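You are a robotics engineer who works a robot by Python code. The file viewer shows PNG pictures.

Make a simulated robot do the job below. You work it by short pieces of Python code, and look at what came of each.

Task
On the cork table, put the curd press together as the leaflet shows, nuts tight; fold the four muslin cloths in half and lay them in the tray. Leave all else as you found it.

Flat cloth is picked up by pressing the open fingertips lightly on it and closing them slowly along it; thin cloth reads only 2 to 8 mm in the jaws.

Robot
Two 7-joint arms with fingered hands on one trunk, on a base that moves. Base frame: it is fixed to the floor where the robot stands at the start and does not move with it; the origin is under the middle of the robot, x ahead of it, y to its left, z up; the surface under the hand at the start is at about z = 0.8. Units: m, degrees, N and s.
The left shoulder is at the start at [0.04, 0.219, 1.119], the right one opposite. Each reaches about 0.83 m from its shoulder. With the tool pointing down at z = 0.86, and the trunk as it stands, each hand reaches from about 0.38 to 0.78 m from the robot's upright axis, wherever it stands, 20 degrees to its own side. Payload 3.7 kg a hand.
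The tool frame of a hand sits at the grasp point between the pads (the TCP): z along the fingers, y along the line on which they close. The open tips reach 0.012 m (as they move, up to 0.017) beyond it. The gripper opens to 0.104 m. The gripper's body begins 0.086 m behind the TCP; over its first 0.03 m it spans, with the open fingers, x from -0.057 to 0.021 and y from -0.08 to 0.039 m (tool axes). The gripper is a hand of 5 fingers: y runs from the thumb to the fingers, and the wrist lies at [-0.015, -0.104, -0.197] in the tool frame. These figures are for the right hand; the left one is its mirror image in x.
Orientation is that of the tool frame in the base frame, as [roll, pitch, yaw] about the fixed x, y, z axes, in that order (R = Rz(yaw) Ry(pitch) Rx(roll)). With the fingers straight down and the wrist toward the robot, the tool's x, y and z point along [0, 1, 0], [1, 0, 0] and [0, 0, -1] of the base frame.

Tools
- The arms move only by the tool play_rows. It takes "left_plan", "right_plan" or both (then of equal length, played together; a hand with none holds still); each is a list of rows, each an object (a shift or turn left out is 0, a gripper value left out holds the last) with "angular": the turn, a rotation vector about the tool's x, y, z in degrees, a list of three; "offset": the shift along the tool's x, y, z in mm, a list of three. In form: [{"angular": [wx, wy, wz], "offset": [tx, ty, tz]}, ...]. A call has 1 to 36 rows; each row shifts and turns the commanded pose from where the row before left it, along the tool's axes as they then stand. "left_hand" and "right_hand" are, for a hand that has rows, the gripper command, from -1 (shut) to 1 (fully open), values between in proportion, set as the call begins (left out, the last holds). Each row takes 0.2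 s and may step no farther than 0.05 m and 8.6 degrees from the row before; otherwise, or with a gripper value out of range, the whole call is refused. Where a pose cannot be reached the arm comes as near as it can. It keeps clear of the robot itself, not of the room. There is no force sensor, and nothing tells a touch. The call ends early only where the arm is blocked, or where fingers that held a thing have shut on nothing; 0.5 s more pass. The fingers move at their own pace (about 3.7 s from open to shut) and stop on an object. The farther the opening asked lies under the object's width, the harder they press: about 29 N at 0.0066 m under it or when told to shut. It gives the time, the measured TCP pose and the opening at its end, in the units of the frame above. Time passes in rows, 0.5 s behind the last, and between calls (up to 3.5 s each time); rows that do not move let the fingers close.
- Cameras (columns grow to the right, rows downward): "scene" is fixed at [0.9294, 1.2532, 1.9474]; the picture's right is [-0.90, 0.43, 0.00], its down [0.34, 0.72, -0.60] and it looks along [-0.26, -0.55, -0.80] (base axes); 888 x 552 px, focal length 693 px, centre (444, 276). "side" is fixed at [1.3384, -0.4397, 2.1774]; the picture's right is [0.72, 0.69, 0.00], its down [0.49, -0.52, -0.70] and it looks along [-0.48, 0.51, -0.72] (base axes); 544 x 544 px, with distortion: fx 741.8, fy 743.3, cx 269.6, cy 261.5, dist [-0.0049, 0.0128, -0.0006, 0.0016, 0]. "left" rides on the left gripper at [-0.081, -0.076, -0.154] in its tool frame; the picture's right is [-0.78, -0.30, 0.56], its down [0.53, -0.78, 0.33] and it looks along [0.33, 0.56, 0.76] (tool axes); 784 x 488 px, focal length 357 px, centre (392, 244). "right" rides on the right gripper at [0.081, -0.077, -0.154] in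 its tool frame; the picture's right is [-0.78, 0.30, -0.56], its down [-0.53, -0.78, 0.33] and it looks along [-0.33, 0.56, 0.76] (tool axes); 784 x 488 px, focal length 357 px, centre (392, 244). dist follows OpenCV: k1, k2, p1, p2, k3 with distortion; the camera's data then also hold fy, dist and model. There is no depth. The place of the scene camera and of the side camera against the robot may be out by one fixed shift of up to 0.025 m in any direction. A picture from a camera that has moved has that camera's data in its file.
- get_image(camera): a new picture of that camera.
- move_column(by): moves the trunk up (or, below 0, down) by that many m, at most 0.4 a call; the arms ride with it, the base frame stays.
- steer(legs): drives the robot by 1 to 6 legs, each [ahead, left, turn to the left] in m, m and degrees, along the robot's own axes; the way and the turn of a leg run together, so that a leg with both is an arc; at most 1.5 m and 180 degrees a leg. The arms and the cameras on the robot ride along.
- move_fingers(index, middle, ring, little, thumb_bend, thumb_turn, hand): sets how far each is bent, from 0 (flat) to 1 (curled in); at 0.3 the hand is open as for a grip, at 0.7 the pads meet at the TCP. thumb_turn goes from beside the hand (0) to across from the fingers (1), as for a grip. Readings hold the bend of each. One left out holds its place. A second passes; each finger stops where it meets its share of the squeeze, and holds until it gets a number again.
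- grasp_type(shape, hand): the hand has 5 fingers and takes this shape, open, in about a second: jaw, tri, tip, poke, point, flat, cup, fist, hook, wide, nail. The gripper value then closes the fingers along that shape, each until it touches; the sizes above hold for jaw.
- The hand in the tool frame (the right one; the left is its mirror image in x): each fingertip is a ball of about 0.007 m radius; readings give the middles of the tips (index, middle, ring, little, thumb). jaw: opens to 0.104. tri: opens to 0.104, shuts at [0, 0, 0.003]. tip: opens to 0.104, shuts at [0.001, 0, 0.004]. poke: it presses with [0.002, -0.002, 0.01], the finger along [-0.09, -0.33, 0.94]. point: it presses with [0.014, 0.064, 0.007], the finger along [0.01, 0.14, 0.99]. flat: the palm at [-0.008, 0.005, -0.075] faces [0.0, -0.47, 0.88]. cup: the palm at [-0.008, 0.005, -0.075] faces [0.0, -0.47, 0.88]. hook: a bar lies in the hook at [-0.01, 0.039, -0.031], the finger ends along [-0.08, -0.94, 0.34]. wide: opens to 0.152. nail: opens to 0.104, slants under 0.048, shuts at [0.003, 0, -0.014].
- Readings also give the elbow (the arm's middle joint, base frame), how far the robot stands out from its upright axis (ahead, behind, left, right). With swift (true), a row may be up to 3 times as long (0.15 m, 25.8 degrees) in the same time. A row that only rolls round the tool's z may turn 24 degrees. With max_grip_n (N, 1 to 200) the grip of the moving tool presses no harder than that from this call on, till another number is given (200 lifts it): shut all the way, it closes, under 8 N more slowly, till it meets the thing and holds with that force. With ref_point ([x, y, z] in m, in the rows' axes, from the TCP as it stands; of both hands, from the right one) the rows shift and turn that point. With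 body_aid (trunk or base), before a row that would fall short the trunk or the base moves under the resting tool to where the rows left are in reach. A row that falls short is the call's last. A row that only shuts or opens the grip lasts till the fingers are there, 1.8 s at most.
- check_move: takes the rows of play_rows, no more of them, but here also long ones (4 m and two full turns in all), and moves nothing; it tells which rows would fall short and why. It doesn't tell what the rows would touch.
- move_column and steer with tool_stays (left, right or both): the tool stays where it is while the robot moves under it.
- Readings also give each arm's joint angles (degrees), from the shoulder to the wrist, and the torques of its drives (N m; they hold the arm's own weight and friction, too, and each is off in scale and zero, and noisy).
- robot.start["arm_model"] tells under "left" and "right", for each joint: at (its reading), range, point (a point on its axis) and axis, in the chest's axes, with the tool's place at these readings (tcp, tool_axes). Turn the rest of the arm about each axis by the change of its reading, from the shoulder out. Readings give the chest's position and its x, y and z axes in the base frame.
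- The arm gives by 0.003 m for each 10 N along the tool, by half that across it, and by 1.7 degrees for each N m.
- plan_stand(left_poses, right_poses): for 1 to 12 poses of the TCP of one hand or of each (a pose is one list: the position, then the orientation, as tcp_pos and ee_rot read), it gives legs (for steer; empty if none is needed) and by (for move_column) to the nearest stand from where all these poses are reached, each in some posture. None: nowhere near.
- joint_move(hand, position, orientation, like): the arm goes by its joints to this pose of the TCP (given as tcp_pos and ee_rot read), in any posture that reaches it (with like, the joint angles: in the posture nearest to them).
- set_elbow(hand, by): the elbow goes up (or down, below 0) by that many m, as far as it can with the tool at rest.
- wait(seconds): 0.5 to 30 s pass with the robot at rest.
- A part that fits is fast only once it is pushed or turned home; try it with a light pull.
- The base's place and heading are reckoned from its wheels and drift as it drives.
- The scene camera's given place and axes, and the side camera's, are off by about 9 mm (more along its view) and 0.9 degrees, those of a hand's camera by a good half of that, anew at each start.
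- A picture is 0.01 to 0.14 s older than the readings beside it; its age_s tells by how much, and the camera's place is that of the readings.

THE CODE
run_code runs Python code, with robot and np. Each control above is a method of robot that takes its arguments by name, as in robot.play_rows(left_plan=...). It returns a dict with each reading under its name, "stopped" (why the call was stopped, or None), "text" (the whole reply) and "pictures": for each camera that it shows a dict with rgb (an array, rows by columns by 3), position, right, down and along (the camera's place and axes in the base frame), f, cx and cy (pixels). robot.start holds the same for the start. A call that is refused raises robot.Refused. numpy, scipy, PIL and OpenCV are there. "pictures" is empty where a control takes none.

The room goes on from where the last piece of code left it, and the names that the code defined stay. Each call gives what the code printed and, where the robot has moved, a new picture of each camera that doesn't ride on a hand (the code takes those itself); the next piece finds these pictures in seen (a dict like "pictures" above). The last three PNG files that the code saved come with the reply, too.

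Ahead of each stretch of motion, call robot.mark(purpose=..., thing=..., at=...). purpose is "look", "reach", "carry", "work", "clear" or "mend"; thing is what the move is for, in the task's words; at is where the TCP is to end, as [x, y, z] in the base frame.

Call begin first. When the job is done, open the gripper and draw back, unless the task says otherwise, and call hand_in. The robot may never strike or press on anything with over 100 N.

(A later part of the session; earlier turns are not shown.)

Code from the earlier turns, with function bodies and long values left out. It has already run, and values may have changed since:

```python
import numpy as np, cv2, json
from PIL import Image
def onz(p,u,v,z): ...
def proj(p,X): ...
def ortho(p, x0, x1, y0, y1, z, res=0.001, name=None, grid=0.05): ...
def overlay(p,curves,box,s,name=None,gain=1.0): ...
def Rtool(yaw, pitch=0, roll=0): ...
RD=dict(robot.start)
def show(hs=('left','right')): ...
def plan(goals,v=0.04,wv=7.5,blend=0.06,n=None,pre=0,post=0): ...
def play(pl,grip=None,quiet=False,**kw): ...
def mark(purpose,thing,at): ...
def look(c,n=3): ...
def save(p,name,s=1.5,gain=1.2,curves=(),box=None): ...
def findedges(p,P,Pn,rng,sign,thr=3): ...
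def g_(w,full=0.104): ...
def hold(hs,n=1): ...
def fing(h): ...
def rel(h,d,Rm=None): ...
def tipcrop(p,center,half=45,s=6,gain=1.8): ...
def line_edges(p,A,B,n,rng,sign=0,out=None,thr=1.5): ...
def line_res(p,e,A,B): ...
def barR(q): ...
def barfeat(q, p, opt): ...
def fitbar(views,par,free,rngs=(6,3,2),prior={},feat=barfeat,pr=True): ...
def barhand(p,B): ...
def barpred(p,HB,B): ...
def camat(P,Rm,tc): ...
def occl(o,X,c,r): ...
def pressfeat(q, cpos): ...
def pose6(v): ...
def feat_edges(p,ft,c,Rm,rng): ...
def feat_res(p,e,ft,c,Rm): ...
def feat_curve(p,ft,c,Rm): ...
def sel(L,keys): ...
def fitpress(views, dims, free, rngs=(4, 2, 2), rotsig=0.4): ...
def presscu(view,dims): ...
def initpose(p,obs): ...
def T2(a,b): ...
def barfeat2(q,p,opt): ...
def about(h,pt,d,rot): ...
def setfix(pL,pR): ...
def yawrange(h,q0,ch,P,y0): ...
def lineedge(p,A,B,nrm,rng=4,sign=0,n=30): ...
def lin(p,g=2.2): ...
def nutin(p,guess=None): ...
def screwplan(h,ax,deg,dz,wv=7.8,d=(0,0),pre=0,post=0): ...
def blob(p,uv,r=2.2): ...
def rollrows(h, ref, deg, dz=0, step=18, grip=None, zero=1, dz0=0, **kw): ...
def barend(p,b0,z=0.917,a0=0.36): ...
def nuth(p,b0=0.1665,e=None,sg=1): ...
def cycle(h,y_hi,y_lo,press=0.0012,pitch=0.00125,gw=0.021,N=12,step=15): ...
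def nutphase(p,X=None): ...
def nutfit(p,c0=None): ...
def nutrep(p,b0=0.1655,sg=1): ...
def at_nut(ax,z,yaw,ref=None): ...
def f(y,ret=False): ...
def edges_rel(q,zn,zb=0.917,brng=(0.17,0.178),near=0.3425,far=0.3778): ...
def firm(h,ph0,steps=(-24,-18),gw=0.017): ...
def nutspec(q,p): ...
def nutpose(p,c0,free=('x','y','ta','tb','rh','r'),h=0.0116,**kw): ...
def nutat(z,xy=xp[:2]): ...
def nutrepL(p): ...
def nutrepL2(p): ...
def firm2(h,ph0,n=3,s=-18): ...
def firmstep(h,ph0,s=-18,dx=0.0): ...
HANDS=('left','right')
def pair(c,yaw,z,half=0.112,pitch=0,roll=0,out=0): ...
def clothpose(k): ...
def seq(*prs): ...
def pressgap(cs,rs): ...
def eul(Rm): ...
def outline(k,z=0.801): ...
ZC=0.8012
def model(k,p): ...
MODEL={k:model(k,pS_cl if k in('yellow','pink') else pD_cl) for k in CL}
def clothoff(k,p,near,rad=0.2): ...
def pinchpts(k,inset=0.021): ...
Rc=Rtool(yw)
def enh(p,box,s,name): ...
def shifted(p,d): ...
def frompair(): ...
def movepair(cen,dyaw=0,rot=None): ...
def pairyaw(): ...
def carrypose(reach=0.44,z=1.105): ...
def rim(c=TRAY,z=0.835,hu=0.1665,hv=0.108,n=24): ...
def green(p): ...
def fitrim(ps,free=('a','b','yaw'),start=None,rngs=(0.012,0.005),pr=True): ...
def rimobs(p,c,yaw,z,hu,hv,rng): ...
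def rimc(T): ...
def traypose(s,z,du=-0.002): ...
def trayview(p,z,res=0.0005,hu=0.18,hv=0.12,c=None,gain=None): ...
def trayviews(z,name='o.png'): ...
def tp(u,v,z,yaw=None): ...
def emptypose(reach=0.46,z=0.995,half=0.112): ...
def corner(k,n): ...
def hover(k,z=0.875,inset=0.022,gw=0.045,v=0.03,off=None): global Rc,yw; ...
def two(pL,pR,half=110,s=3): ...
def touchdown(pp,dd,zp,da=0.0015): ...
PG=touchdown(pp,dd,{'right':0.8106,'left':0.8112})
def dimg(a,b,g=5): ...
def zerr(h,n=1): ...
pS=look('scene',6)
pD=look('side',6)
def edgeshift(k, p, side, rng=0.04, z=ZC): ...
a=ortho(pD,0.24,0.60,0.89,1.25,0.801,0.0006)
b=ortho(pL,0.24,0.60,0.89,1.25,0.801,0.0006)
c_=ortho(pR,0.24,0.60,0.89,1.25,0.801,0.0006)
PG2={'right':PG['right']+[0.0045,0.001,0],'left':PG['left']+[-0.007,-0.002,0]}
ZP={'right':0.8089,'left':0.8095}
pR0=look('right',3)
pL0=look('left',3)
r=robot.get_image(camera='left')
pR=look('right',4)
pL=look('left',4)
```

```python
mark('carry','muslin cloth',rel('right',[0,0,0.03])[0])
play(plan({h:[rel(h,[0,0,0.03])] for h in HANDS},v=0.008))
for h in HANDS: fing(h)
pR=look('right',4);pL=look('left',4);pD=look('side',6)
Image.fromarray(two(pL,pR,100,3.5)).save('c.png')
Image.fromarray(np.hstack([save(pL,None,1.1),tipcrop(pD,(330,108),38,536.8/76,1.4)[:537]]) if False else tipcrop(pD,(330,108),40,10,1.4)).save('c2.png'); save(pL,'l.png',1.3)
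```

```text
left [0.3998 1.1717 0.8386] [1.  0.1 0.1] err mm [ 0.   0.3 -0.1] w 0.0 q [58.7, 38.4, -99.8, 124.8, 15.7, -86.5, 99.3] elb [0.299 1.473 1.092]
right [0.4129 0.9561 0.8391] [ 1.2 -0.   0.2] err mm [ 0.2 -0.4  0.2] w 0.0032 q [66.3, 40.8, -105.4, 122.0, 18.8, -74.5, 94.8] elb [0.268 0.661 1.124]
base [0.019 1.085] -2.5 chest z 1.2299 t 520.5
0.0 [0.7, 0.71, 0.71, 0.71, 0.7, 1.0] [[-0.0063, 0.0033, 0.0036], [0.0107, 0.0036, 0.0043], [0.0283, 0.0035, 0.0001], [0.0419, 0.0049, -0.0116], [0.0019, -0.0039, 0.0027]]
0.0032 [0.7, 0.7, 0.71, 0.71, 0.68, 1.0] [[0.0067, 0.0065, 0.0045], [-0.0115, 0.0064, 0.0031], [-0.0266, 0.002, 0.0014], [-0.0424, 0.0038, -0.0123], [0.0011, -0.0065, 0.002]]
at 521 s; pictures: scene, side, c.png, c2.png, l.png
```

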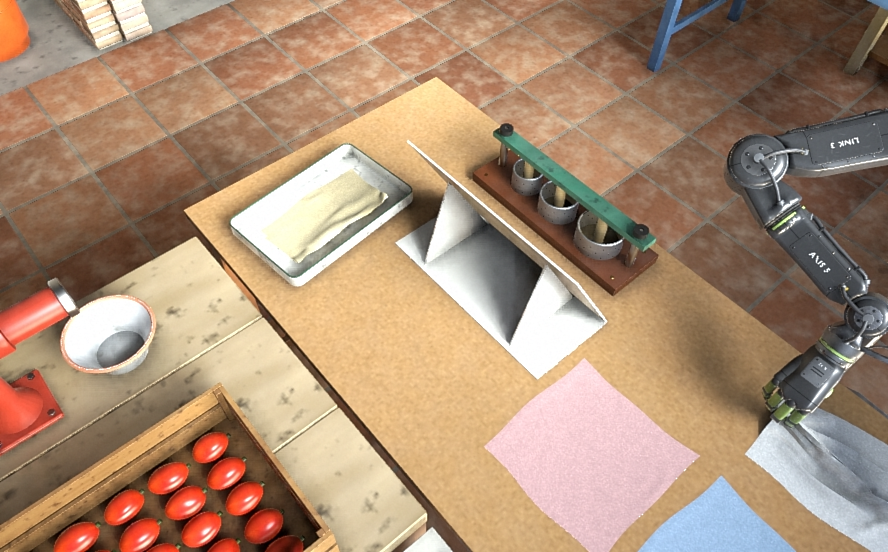

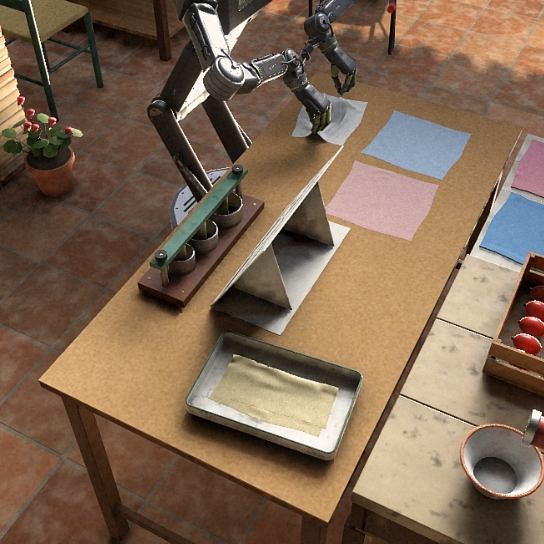

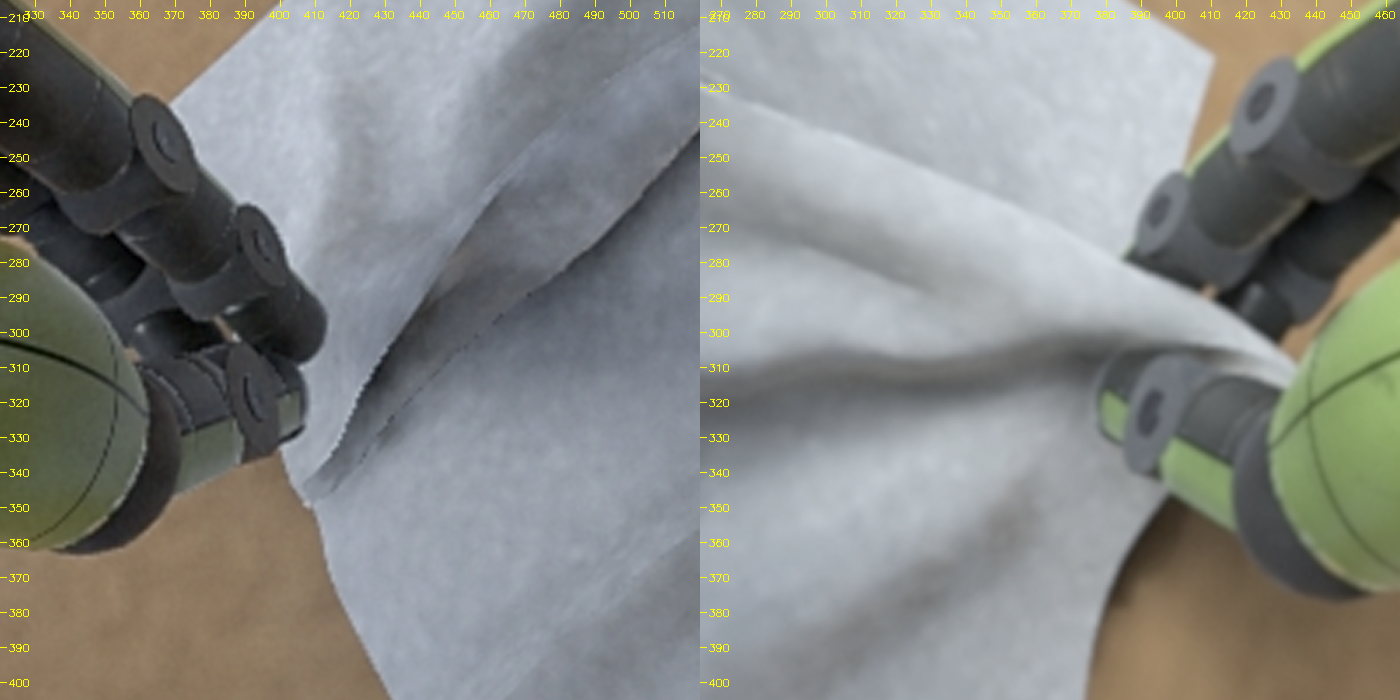

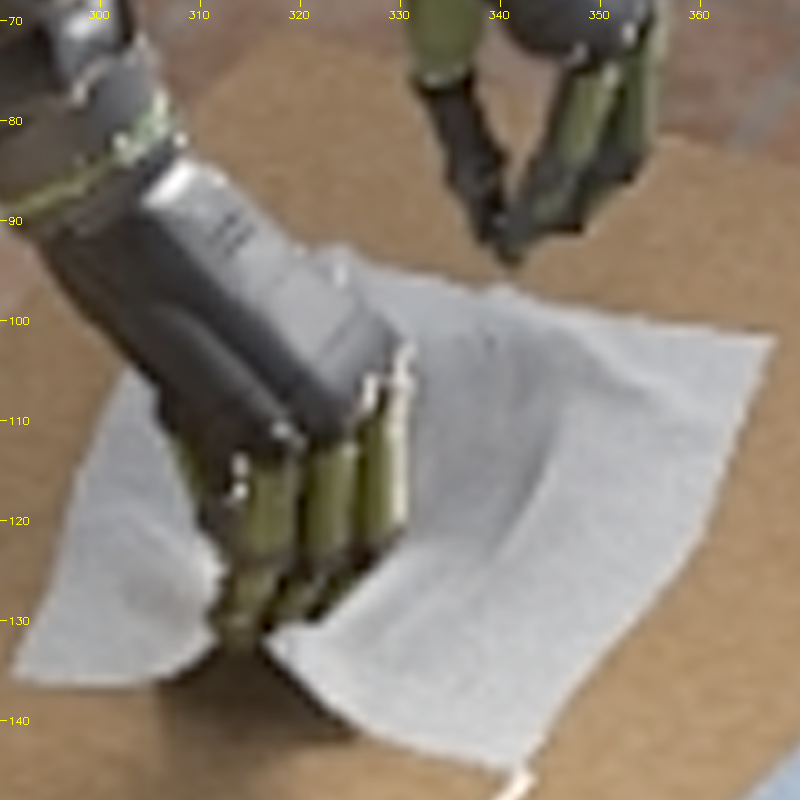

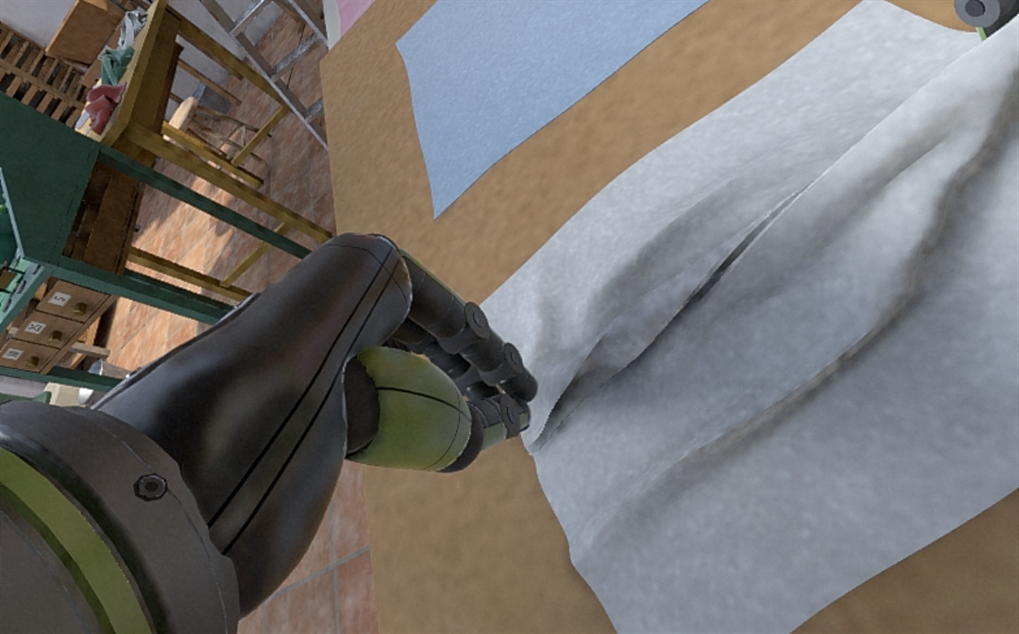

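```python
a=ortho(pD,0.26,0.56,0.95,1.25,0.803,0.0005);b=ortho(pL,0.26,0.56,0.95,1.25,0.803,0.0005);c_=ortho(pR,0.26,0.56,0.95,1.25,0.803,0.0005)
for im in (a,b,c_):
    for e in MODEL['white']:
        for X in e: cv2.circle(im,(int((1.25-X[1])/0.0005),int((0.56-X[0])/0.0005)),1,(255,0,0),-1)
Image.fromarray(np.hstack([b,a,c_])).save('o.png'); save(pR,'r.png',1.3)
```

```text
at 521 s; pictures: o.png, r.png
```

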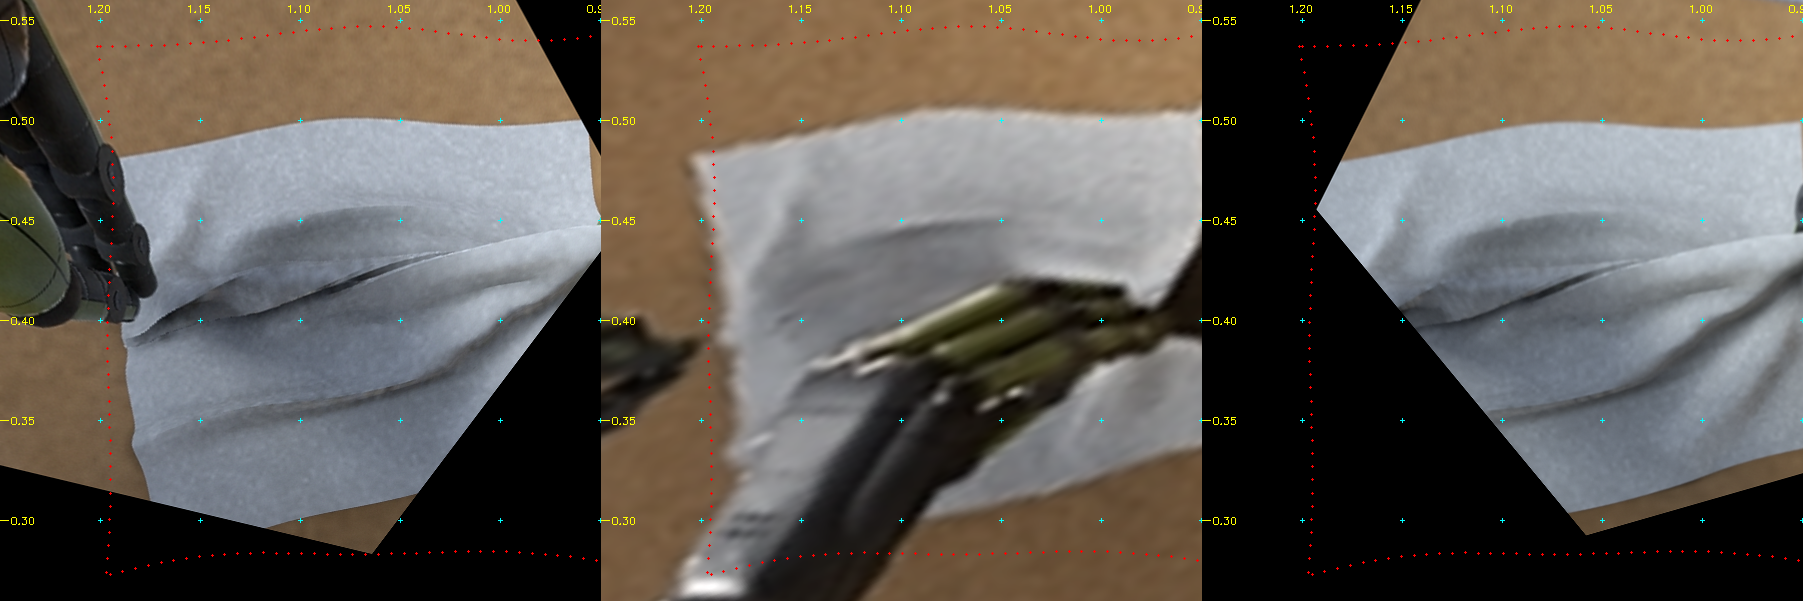

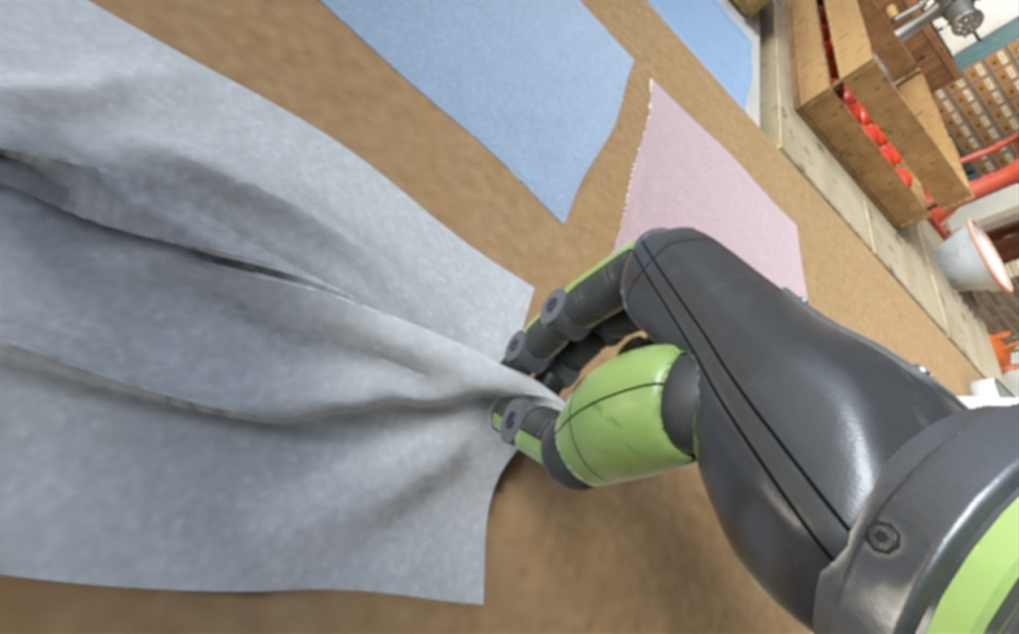

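```python
import inspect
pL=look('left',4);pR=look('right',4);pS=look('scene',3);pD=look('side',3)
show()
Image.fromarray(np.hstack([save(pL,None,1.0),save(pR,None,1.0)])).save('a.png')
Image.fromarray(np.hstack([ortho(pL,0.24,0.58,0.88,1.26,0.803,0.0006),ortho(pS,0.24,0.58,0.88,1.26,0.803,0.0006)])).save('b.png')
Image.fromarray(np.hstack([save(pS,None,1.0),cv2.resize(save(pD,None,1.0),(552,552))])).save('c.png')
```

```text
left [0.3998 1.1717 0.8386] [1.  0.1 0.1] err mm [ 0.   0.3 -0.1] w 0.0 q [58.7, 38.4, -99.8, 124.8, 15.7, -86.5, 99.3] elb [0.299 1.473 1.092]
right [0.4129 0.9561 0.8391] [ 1.2 -0.   0.2] err mm [ 0.2 -0.4  0.2] w 0.0032 q [66.3, 40.8, -105.4, 122.0, 18.8, -74.5, 94.8] elb [0.268 0.661 1.124]
base [0.019 1.085] -2.5 chest z 1.2299 t 520.5
at 521 s; pictures: a.png, b.png, c.png
```

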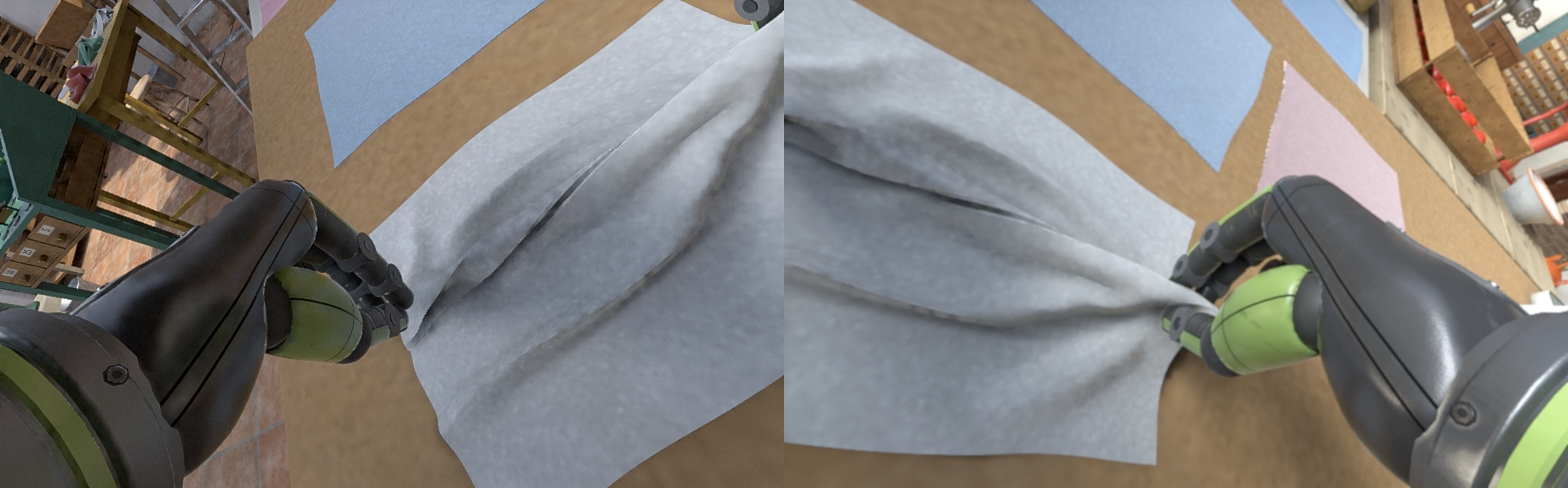

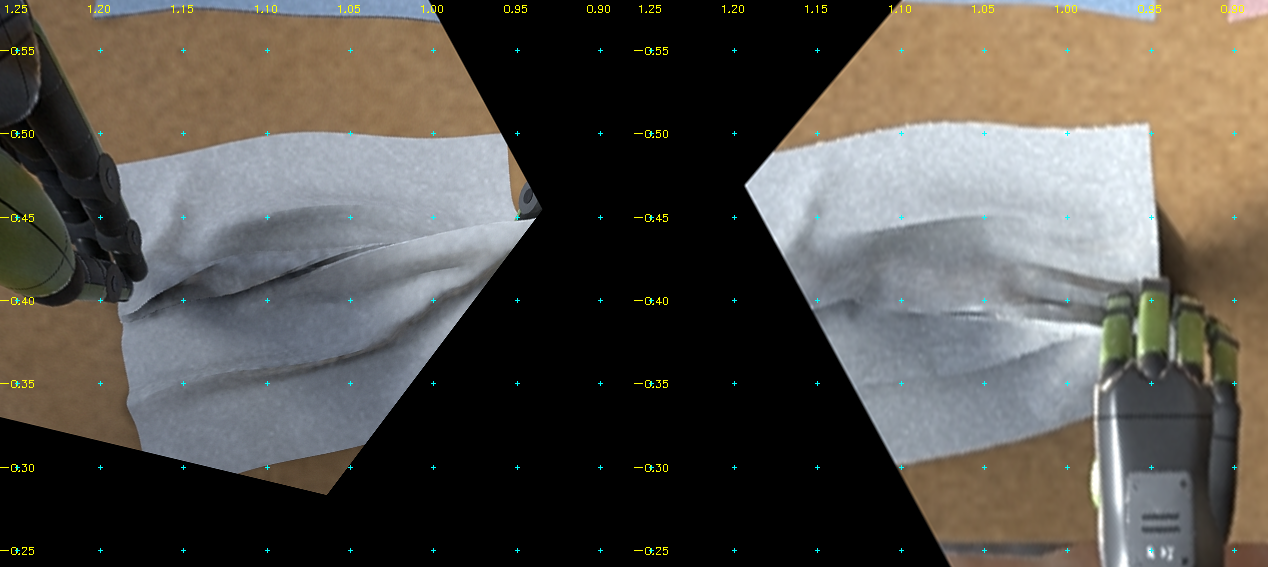

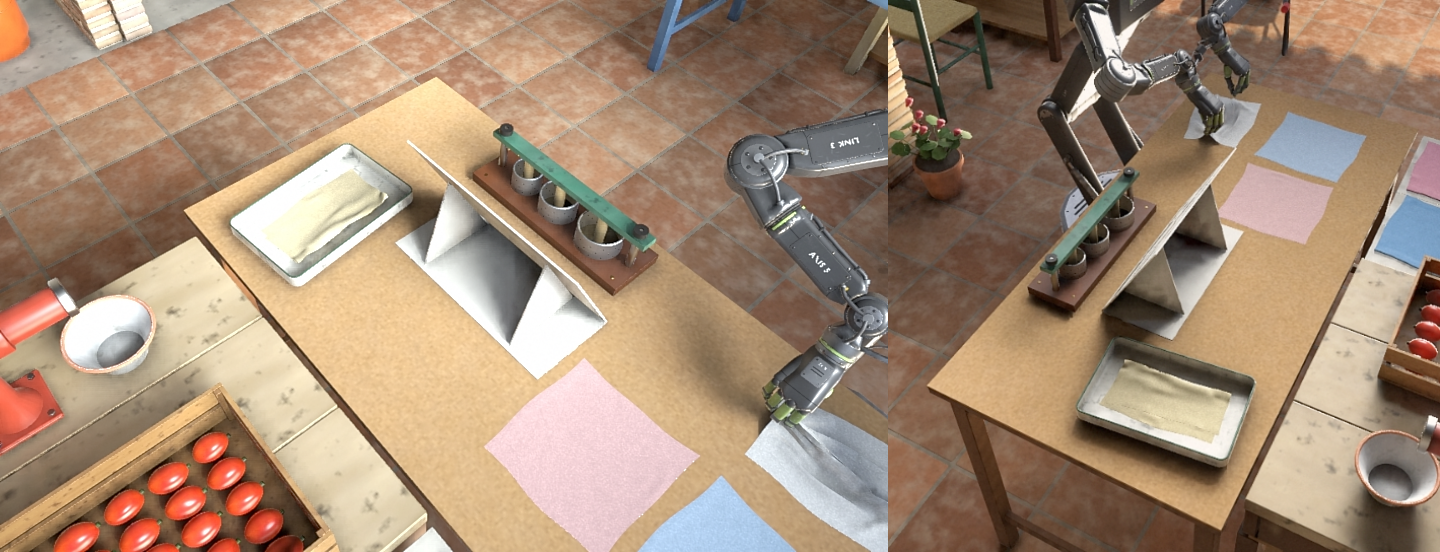

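```python
print(Rtool(0,5).round(3))
print(RD['left_fingertips'])
Rl=Rtool(1.0)
mark('mend','white muslin cloth',[0.405,1.163,0.8088])
play(plan({'left':[([0.405,1.163,0.828],Rl),([0.405,1.163,0.8095],Rl)]},v=0.0045,blend=0.006),grip={'left':g_(0.046)},max_grip_n=14)
fing('left')
pL=look('left',4)
Image.fromarray(np.hstack([save(pL,None,1.0),cv2.resize(tipcrop(pL,(420,305),110,3,1.3),(488,488))])).save('a.png')
```

```text
[[ 0.     0.996  0.087]
 [ 1.     0.     0.   ]
 [ 0.     0.087 -0.996]]
[[-0.0063, 0.0033, 0.0036], [0.0107, 0.0036, 0.0043], [0.0283, 0.0035, 0.0001], [0.0419, 0.0049, -0.0116], [0.0019, -0.0039, 0.0027]]
left [0.4052 1.163  0.8106] [1.  0.2 0.1] err mm [ 0.2 -0.   1.1] w 0.0436 q [55.9, 35.9, -100.5, 119.3, 12.7, -83.6, 99.7] elb [0.297 1.462 1.077]
base [0.019 1.085] -2.5 chest z 1.2299 t 523.5
0.0436 [0.52, 0.52, 0.53, 0.52, 0.53, 1.0] [[-0.0057, 0.0302, 0.0038], [0.0112, 0.0298, 0.0044], [0.0277, 0.0294, -0.0005], [0.0427, 0.033, -0.0119], [0.0004, -0.0314, 0.0019]]
at 524 s; pictures: scene, side, a.png
```

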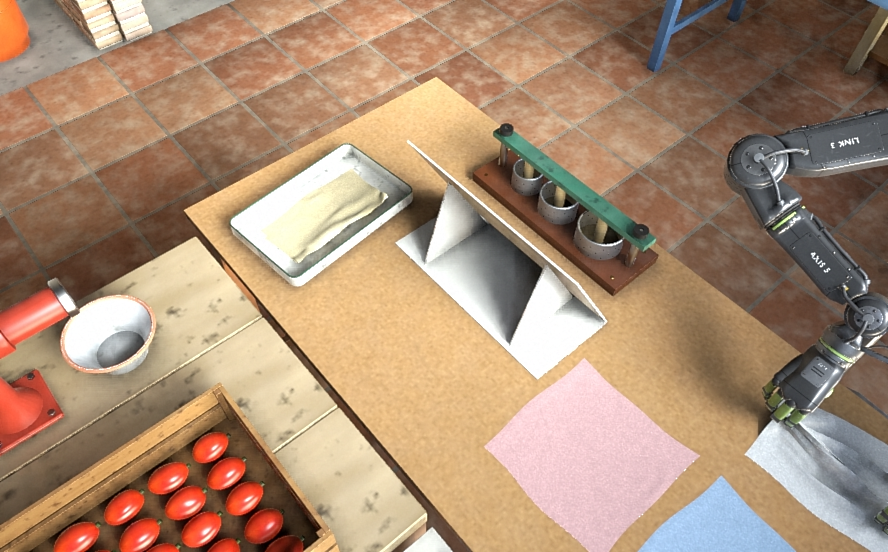

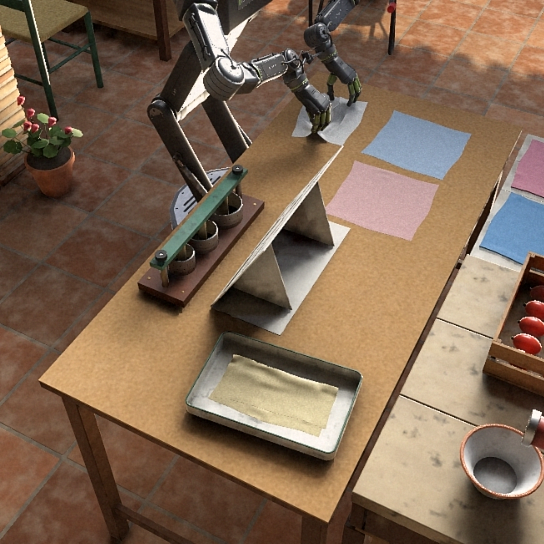

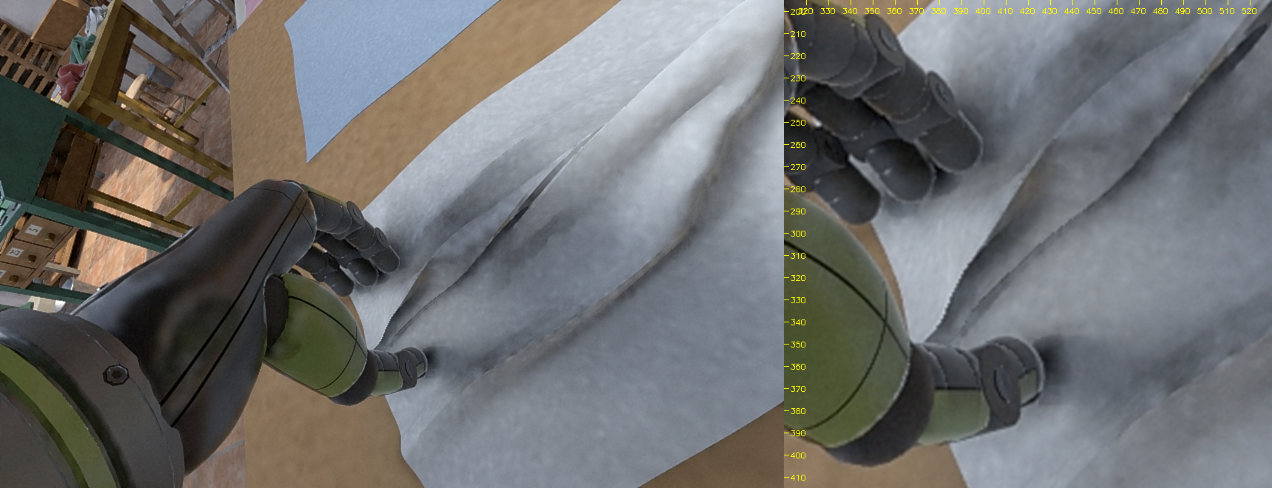

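```python
mark('mend','white muslin cloth',[0.433,1.163,0.8093])
play(plan({'left':[([0.433,1.1635,0.8093],Rtool(1.0,0.8))]},n=12),grip={'left':1.0})
fing('left')
pL=look('left',4)
Image.fromarray(np.hstack([save(pL,None,1.0),cv2.resize(tipcrop(pL,(420,305),110,3,1.3),(488,488))])).save('a.png')
ortho(pL,0.24,0.58,0.88,1.26,0.803,0.0006,'b.png');
```

```text
left [0.4334 1.1634 0.8099] [1.1 0.9 0.2] err mm [ 0.4 -0.1  0.6] w 0.1001 q [57.7, 35.3, -99.9, 114.9, 14.4, -80.1, 98.0] elb [0.303 1.458 1.084]
base [0.019 1.085] -2.5 chest z 1.2307 t 526.4
0.1001 [0.3, 0.3, 0.3, 0.32, 0.11, 0.97] [[-0.0063, 0.0589, 0.0034], [0.0115, 0.0592, 0.0041], [0.028, 0.0589, 0.0021], [0.0431, 0.0554, -0.018], [-0.0004, -0.0593, 0.0008]]
at 526 s; pictures: scene, side, a.png, b.png
```

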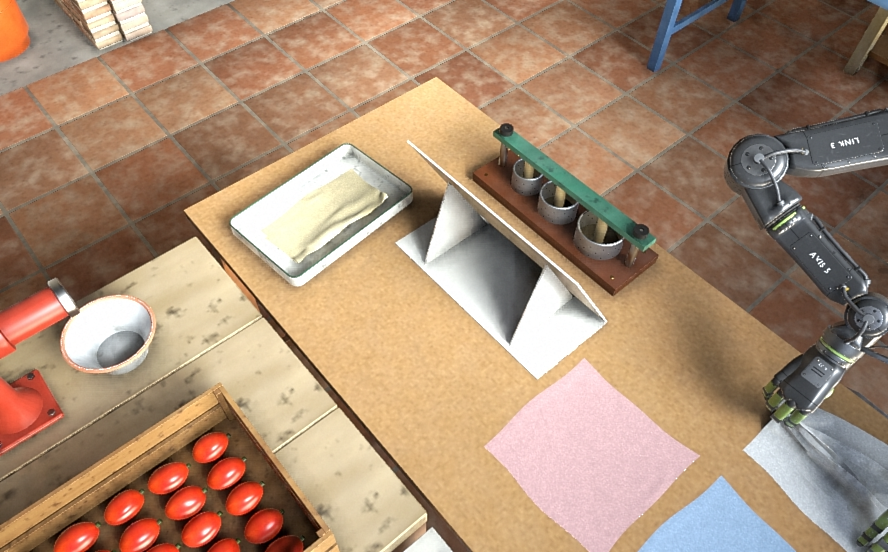

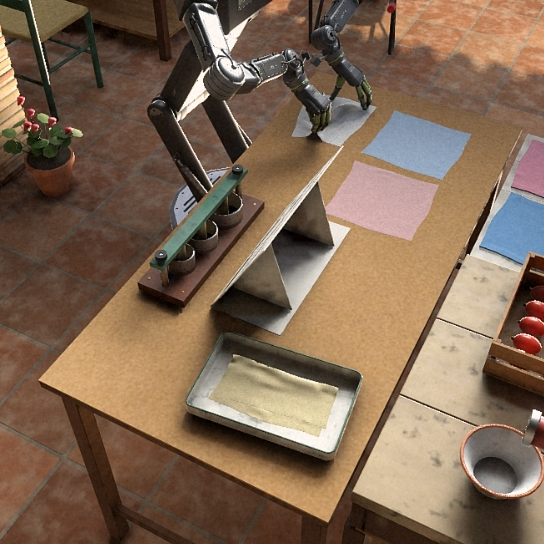

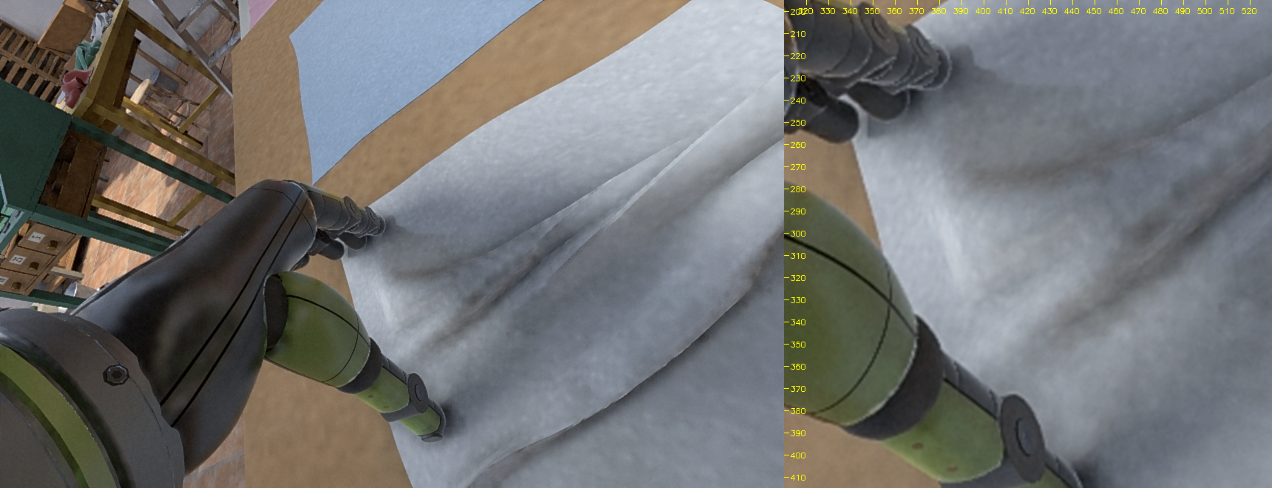

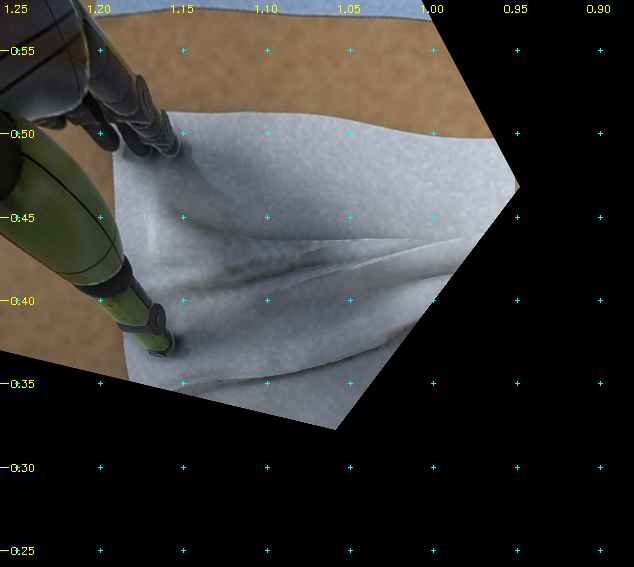

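```python
mark('mend','white muslin cloth',[0.455,1.163,0.811])
play(plan({'left':[([0.4345,1.1635,0.8108],Rtool(1.0,-1.2)),([0.455,1.164,0.8108],Rtool(1.0,-1.2))]},v=0.004,wv=1.2,blend=0.002))
fing('left')
pL=look('left',4);pD=look('side',3);pR=look('right',3)
Image.fromarray(np.hstack([save(pL,None,1.0),save(pR,None,1.0)])).save('a.png')
Image.fromarray(np.hstack([ortho(pL,0.24,0.58,0.88,1.26,0.803,0.0007),ortho(pR,0.24,0.58,0.88,1.26,0.803,0.0007),ortho(pD,0.24,0.58,0.88,1.26,0.803,0.0007)])).save('b.png')
```

```text
left [0.4552 1.164  0.8115] [ 1.1 -1.1  0.2] err mm [0.2 0.  0.7] w 0.1001 q [59.2, 34.9, -97.8, 110.9, 19.5, -76.9, 94.3] elb [0.309 1.456 1.09 ]
base [0.019 1.085] -2.5 chest z 1.2307 t 528.7
0.1001 [0.3, 0.29, 0.3, 0.31, 0.11, 0.98] [[-0.0063, 0.0589, 0.0034], [0.0104, 0.0613, 0.0043], [0.028, 0.0589, 0.0021], [0.0429, 0.0558, -0.0193], [-0.0004, -0.0593, 0.0008]]
at 529 s; pictures: scene, side, a.png, b.png
```

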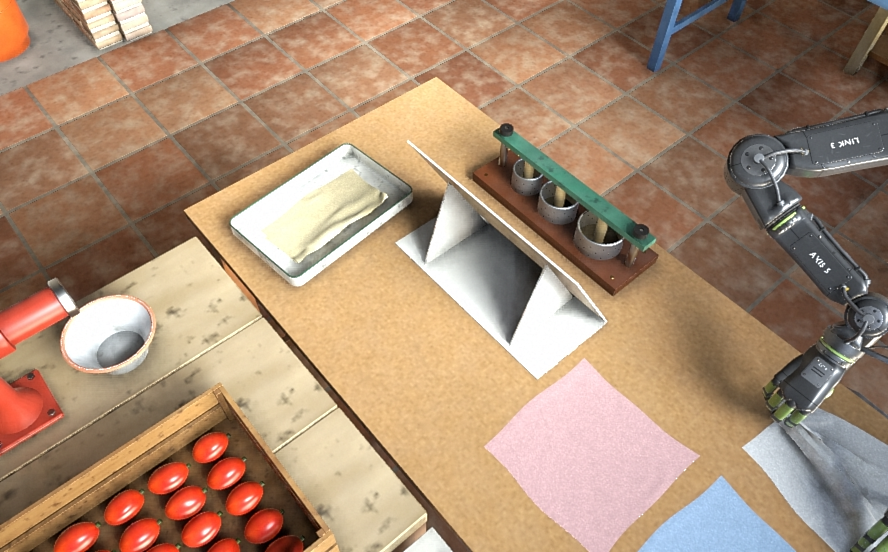

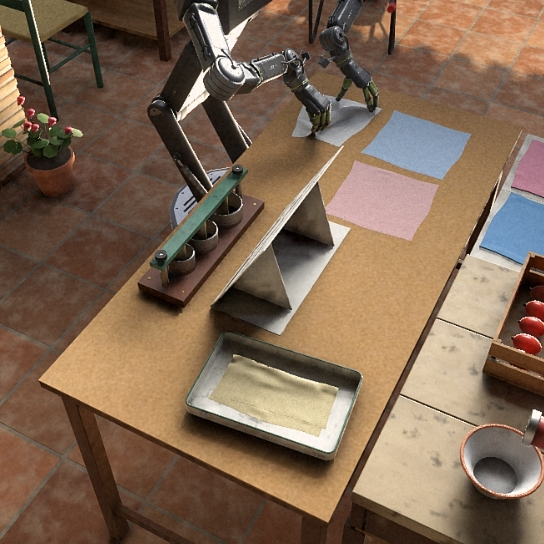

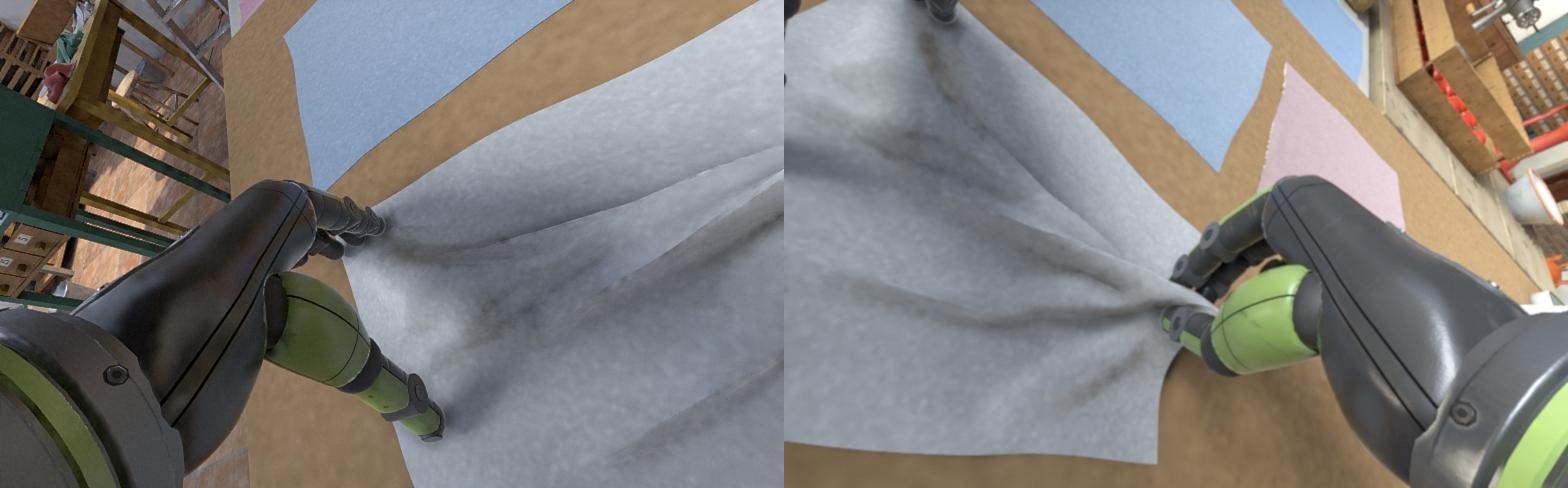

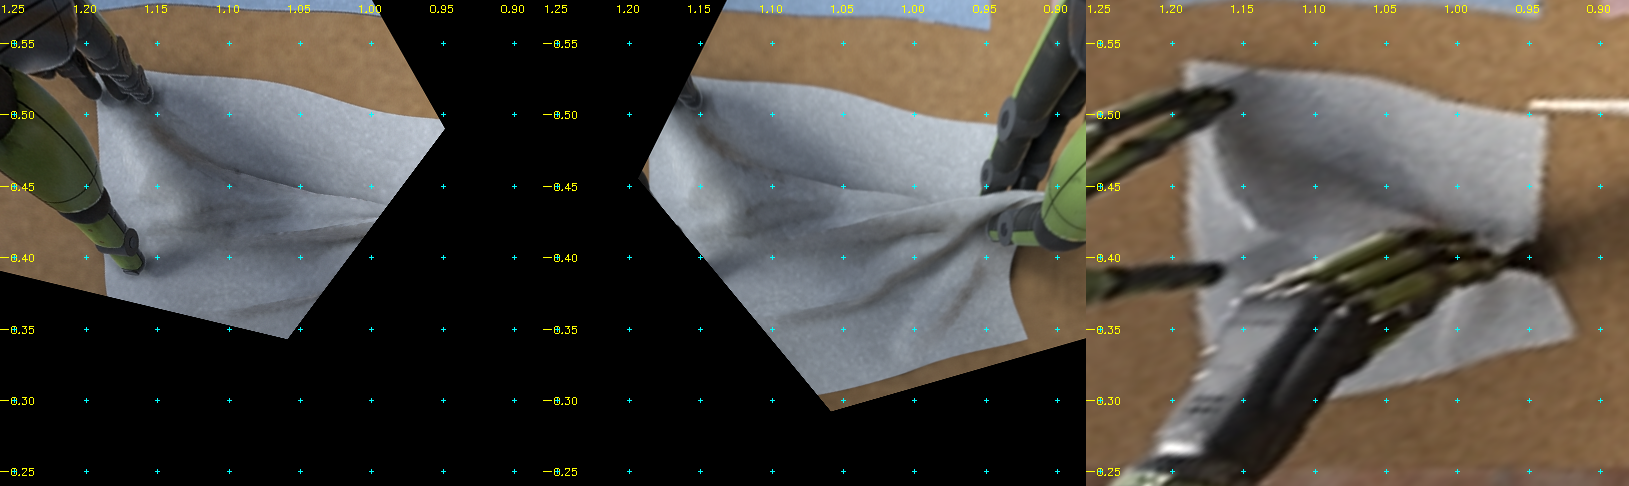

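```python
Rl=Rtool(1.0,1.3)
mark('reach','white muslin cloth',[0.410,1.166,0.8087])
play(plan({'left':[([0.452,1.164,0.823],Rtool(1.0,-0.5)),([0.410,1.166,0.823],Rl),([0.410,1.166,0.8087],Rl)]},v=0.011,blend=0.008),grip={'left':g_(0.082)})
fing('left')
pL=look('left',4)
Image.fromarray(np.hstack([save(pL,None,1.0),cv2.resize(ortho(pL,0.24,0.58,0.98,1.26,0.803,0.0007),(402,488))])).save('a.png')
```

```text
left [0.4097 1.1659 0.8097] [1.  0.9 0.1] err mm [-0.3 -0.1  1. ] w 0.0806 q [55.9, 36.3, -100.7, 118.9, 11.9, -83.0, 99.8] elb [0.296 1.463 1.078]
base [0.019 1.085] -2.5 chest z 1.2302 t 530.8
0.0806 [0.39, 0.39, 0.38, 0.39, 0.39, 0.99] [[-0.0062, 0.0473, 0.003], [0.0118, 0.0478, 0.0038], [0.0281, 0.0489, -0.0003], [0.0423, 0.0477, -0.0137], [0.001, -0.049, 0.0029]]
at 531 s; pictures: scene, side, a.png
```

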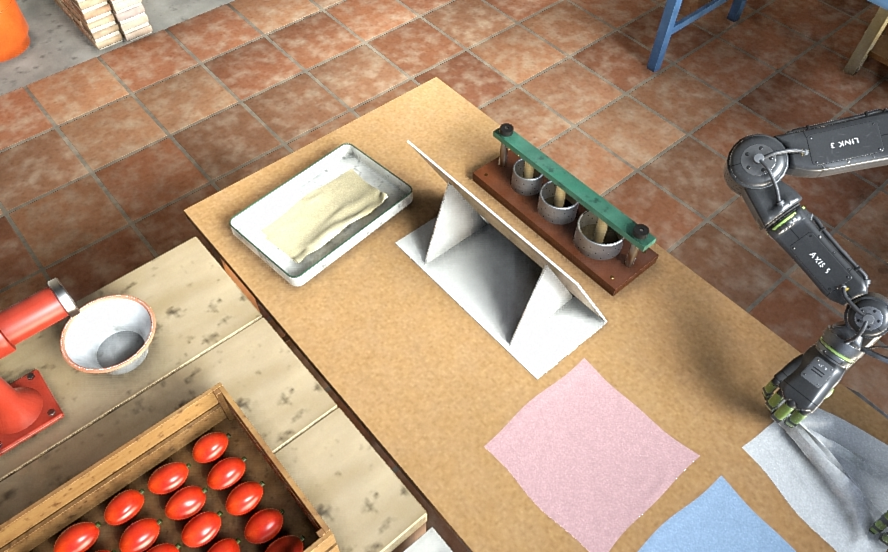

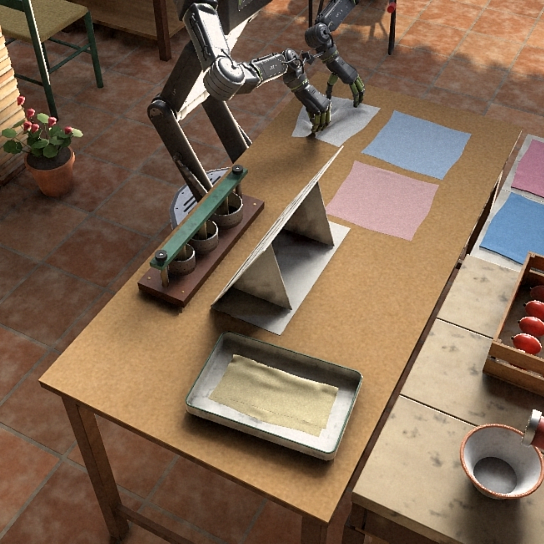

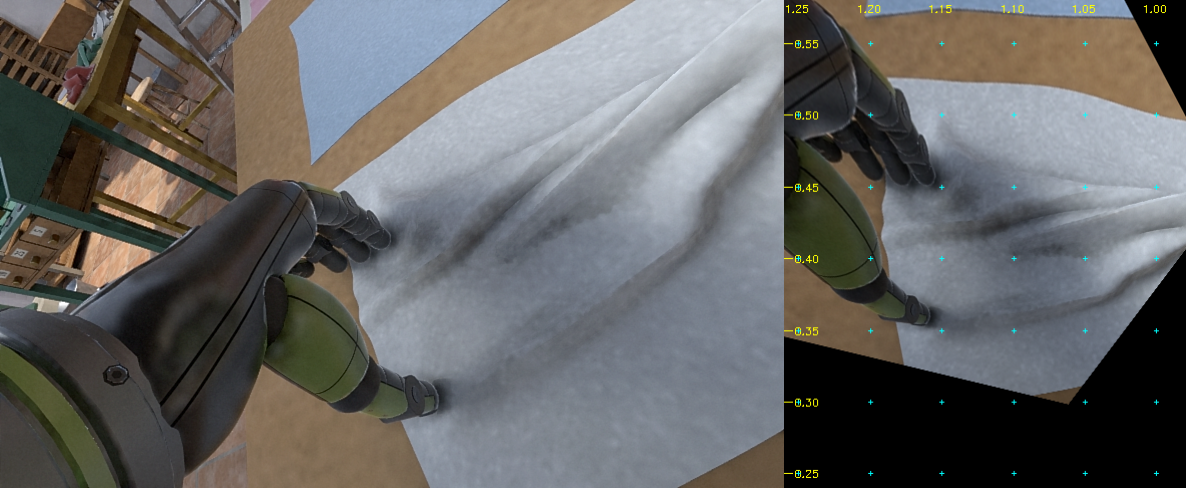

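```python
mark('work','white muslin cloth',[0.410,1.166,0.8087])
play(hold('left',10),grip={'left':g_(0.03)},max_grip_n=20)
fing('left')
pL=look('left',4)
Image.fromarray(np.hstack([save(pL,None,1.0),cv2.resize(tipcrop(pL,(420,305),110,3,1.3),(488,488)),cv2.resize(ortho(pL,0.24,0.58,0.98,1.26,0.803,0.0007),(402,488))])).save('a.png')
```

```text
left [0.4101 1.1655 0.8099] [ 1.   1.5 -0. ] err mm [ 0.1 -0.5  1.2] w 0.0086 q [55.8, 36.3, -100.9, 119.1, 11.0, -83.1, 100.0] elb [0.296 1.463 1.077]
base [0.019 1.085] -2.5 chest z 1.2302 t 534.0
0.0086 [0.7, 0.7, 0.71, 0.71, 0.63, 1.0] [[-0.0055, 0.0055, 0.0047], [0.0108, 0.0081, 0.0033], [0.0282, 0.0017, 0.0002], [0.0425, 0.0046, -0.012], [-0.0014, -0.0137, 0.0025]]
at 534 s; pictures: scene, side, a.png
```

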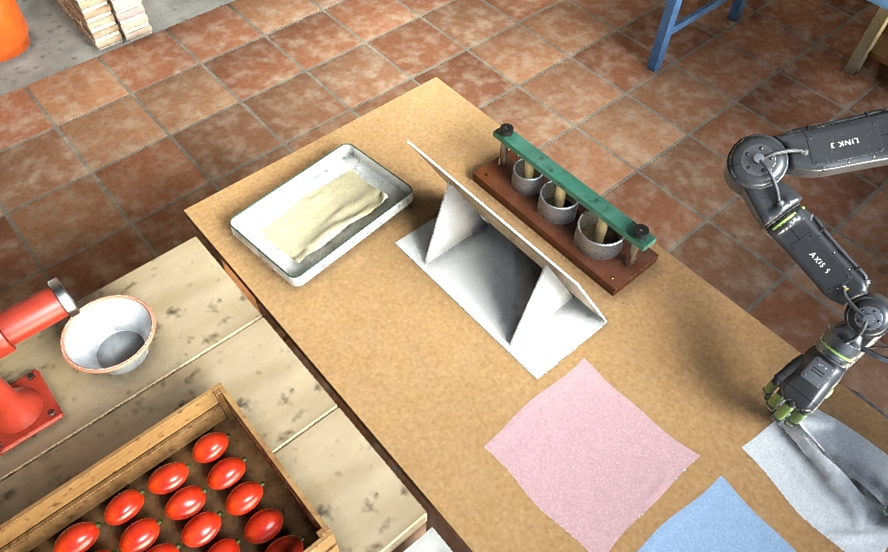

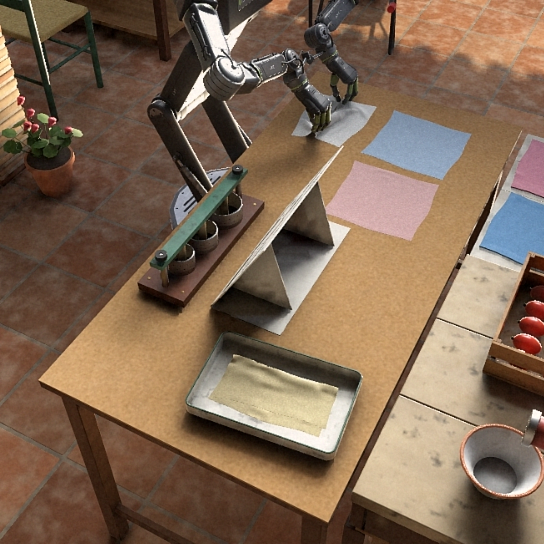

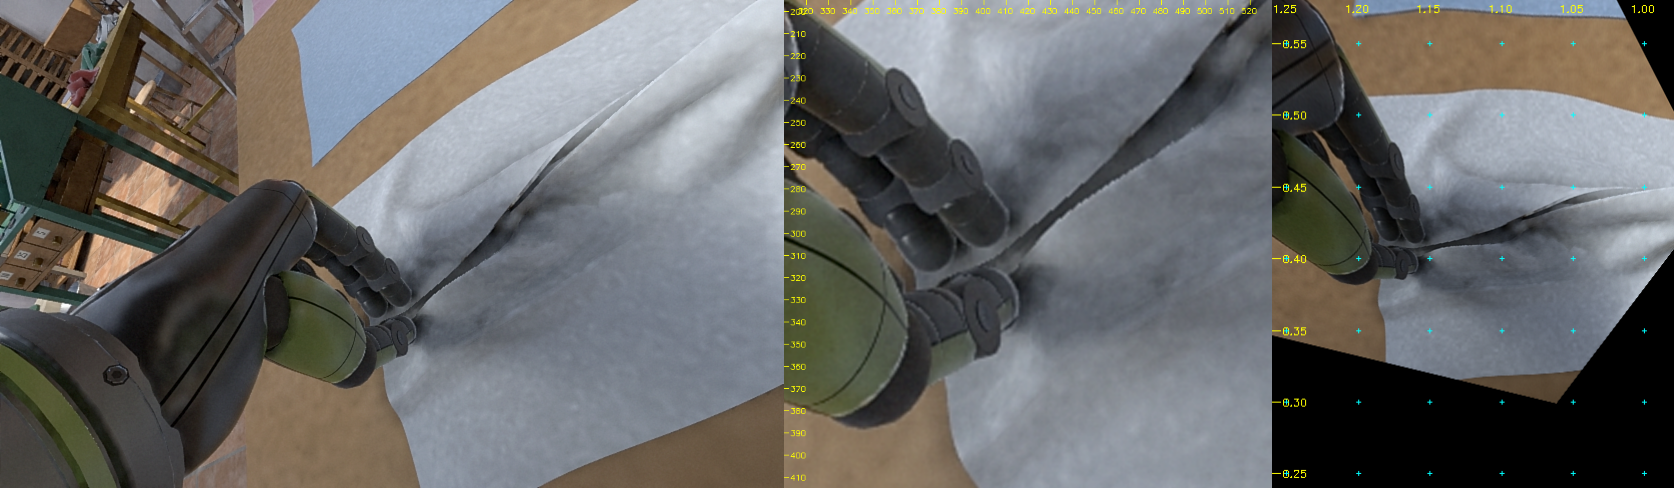

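```python
pS=look('scene',6);pR=look('right',4);pD=look('side',6)
a=overlay(pS,[],(770,400,888,552),5,None,0.8)
b=overlay(pR,[],(0,0,300,253),3,None,1.0)
Image.fromarray(np.hstack([a[:759],b[:759]])).save('a.png')
pL=look('left',8)
Image.fromarray(overlay(pL,[],(340,170,600,400),5,None,1.3)).save('b.png')
```

```text
at 534 s; pictures: a.png, b.png
```

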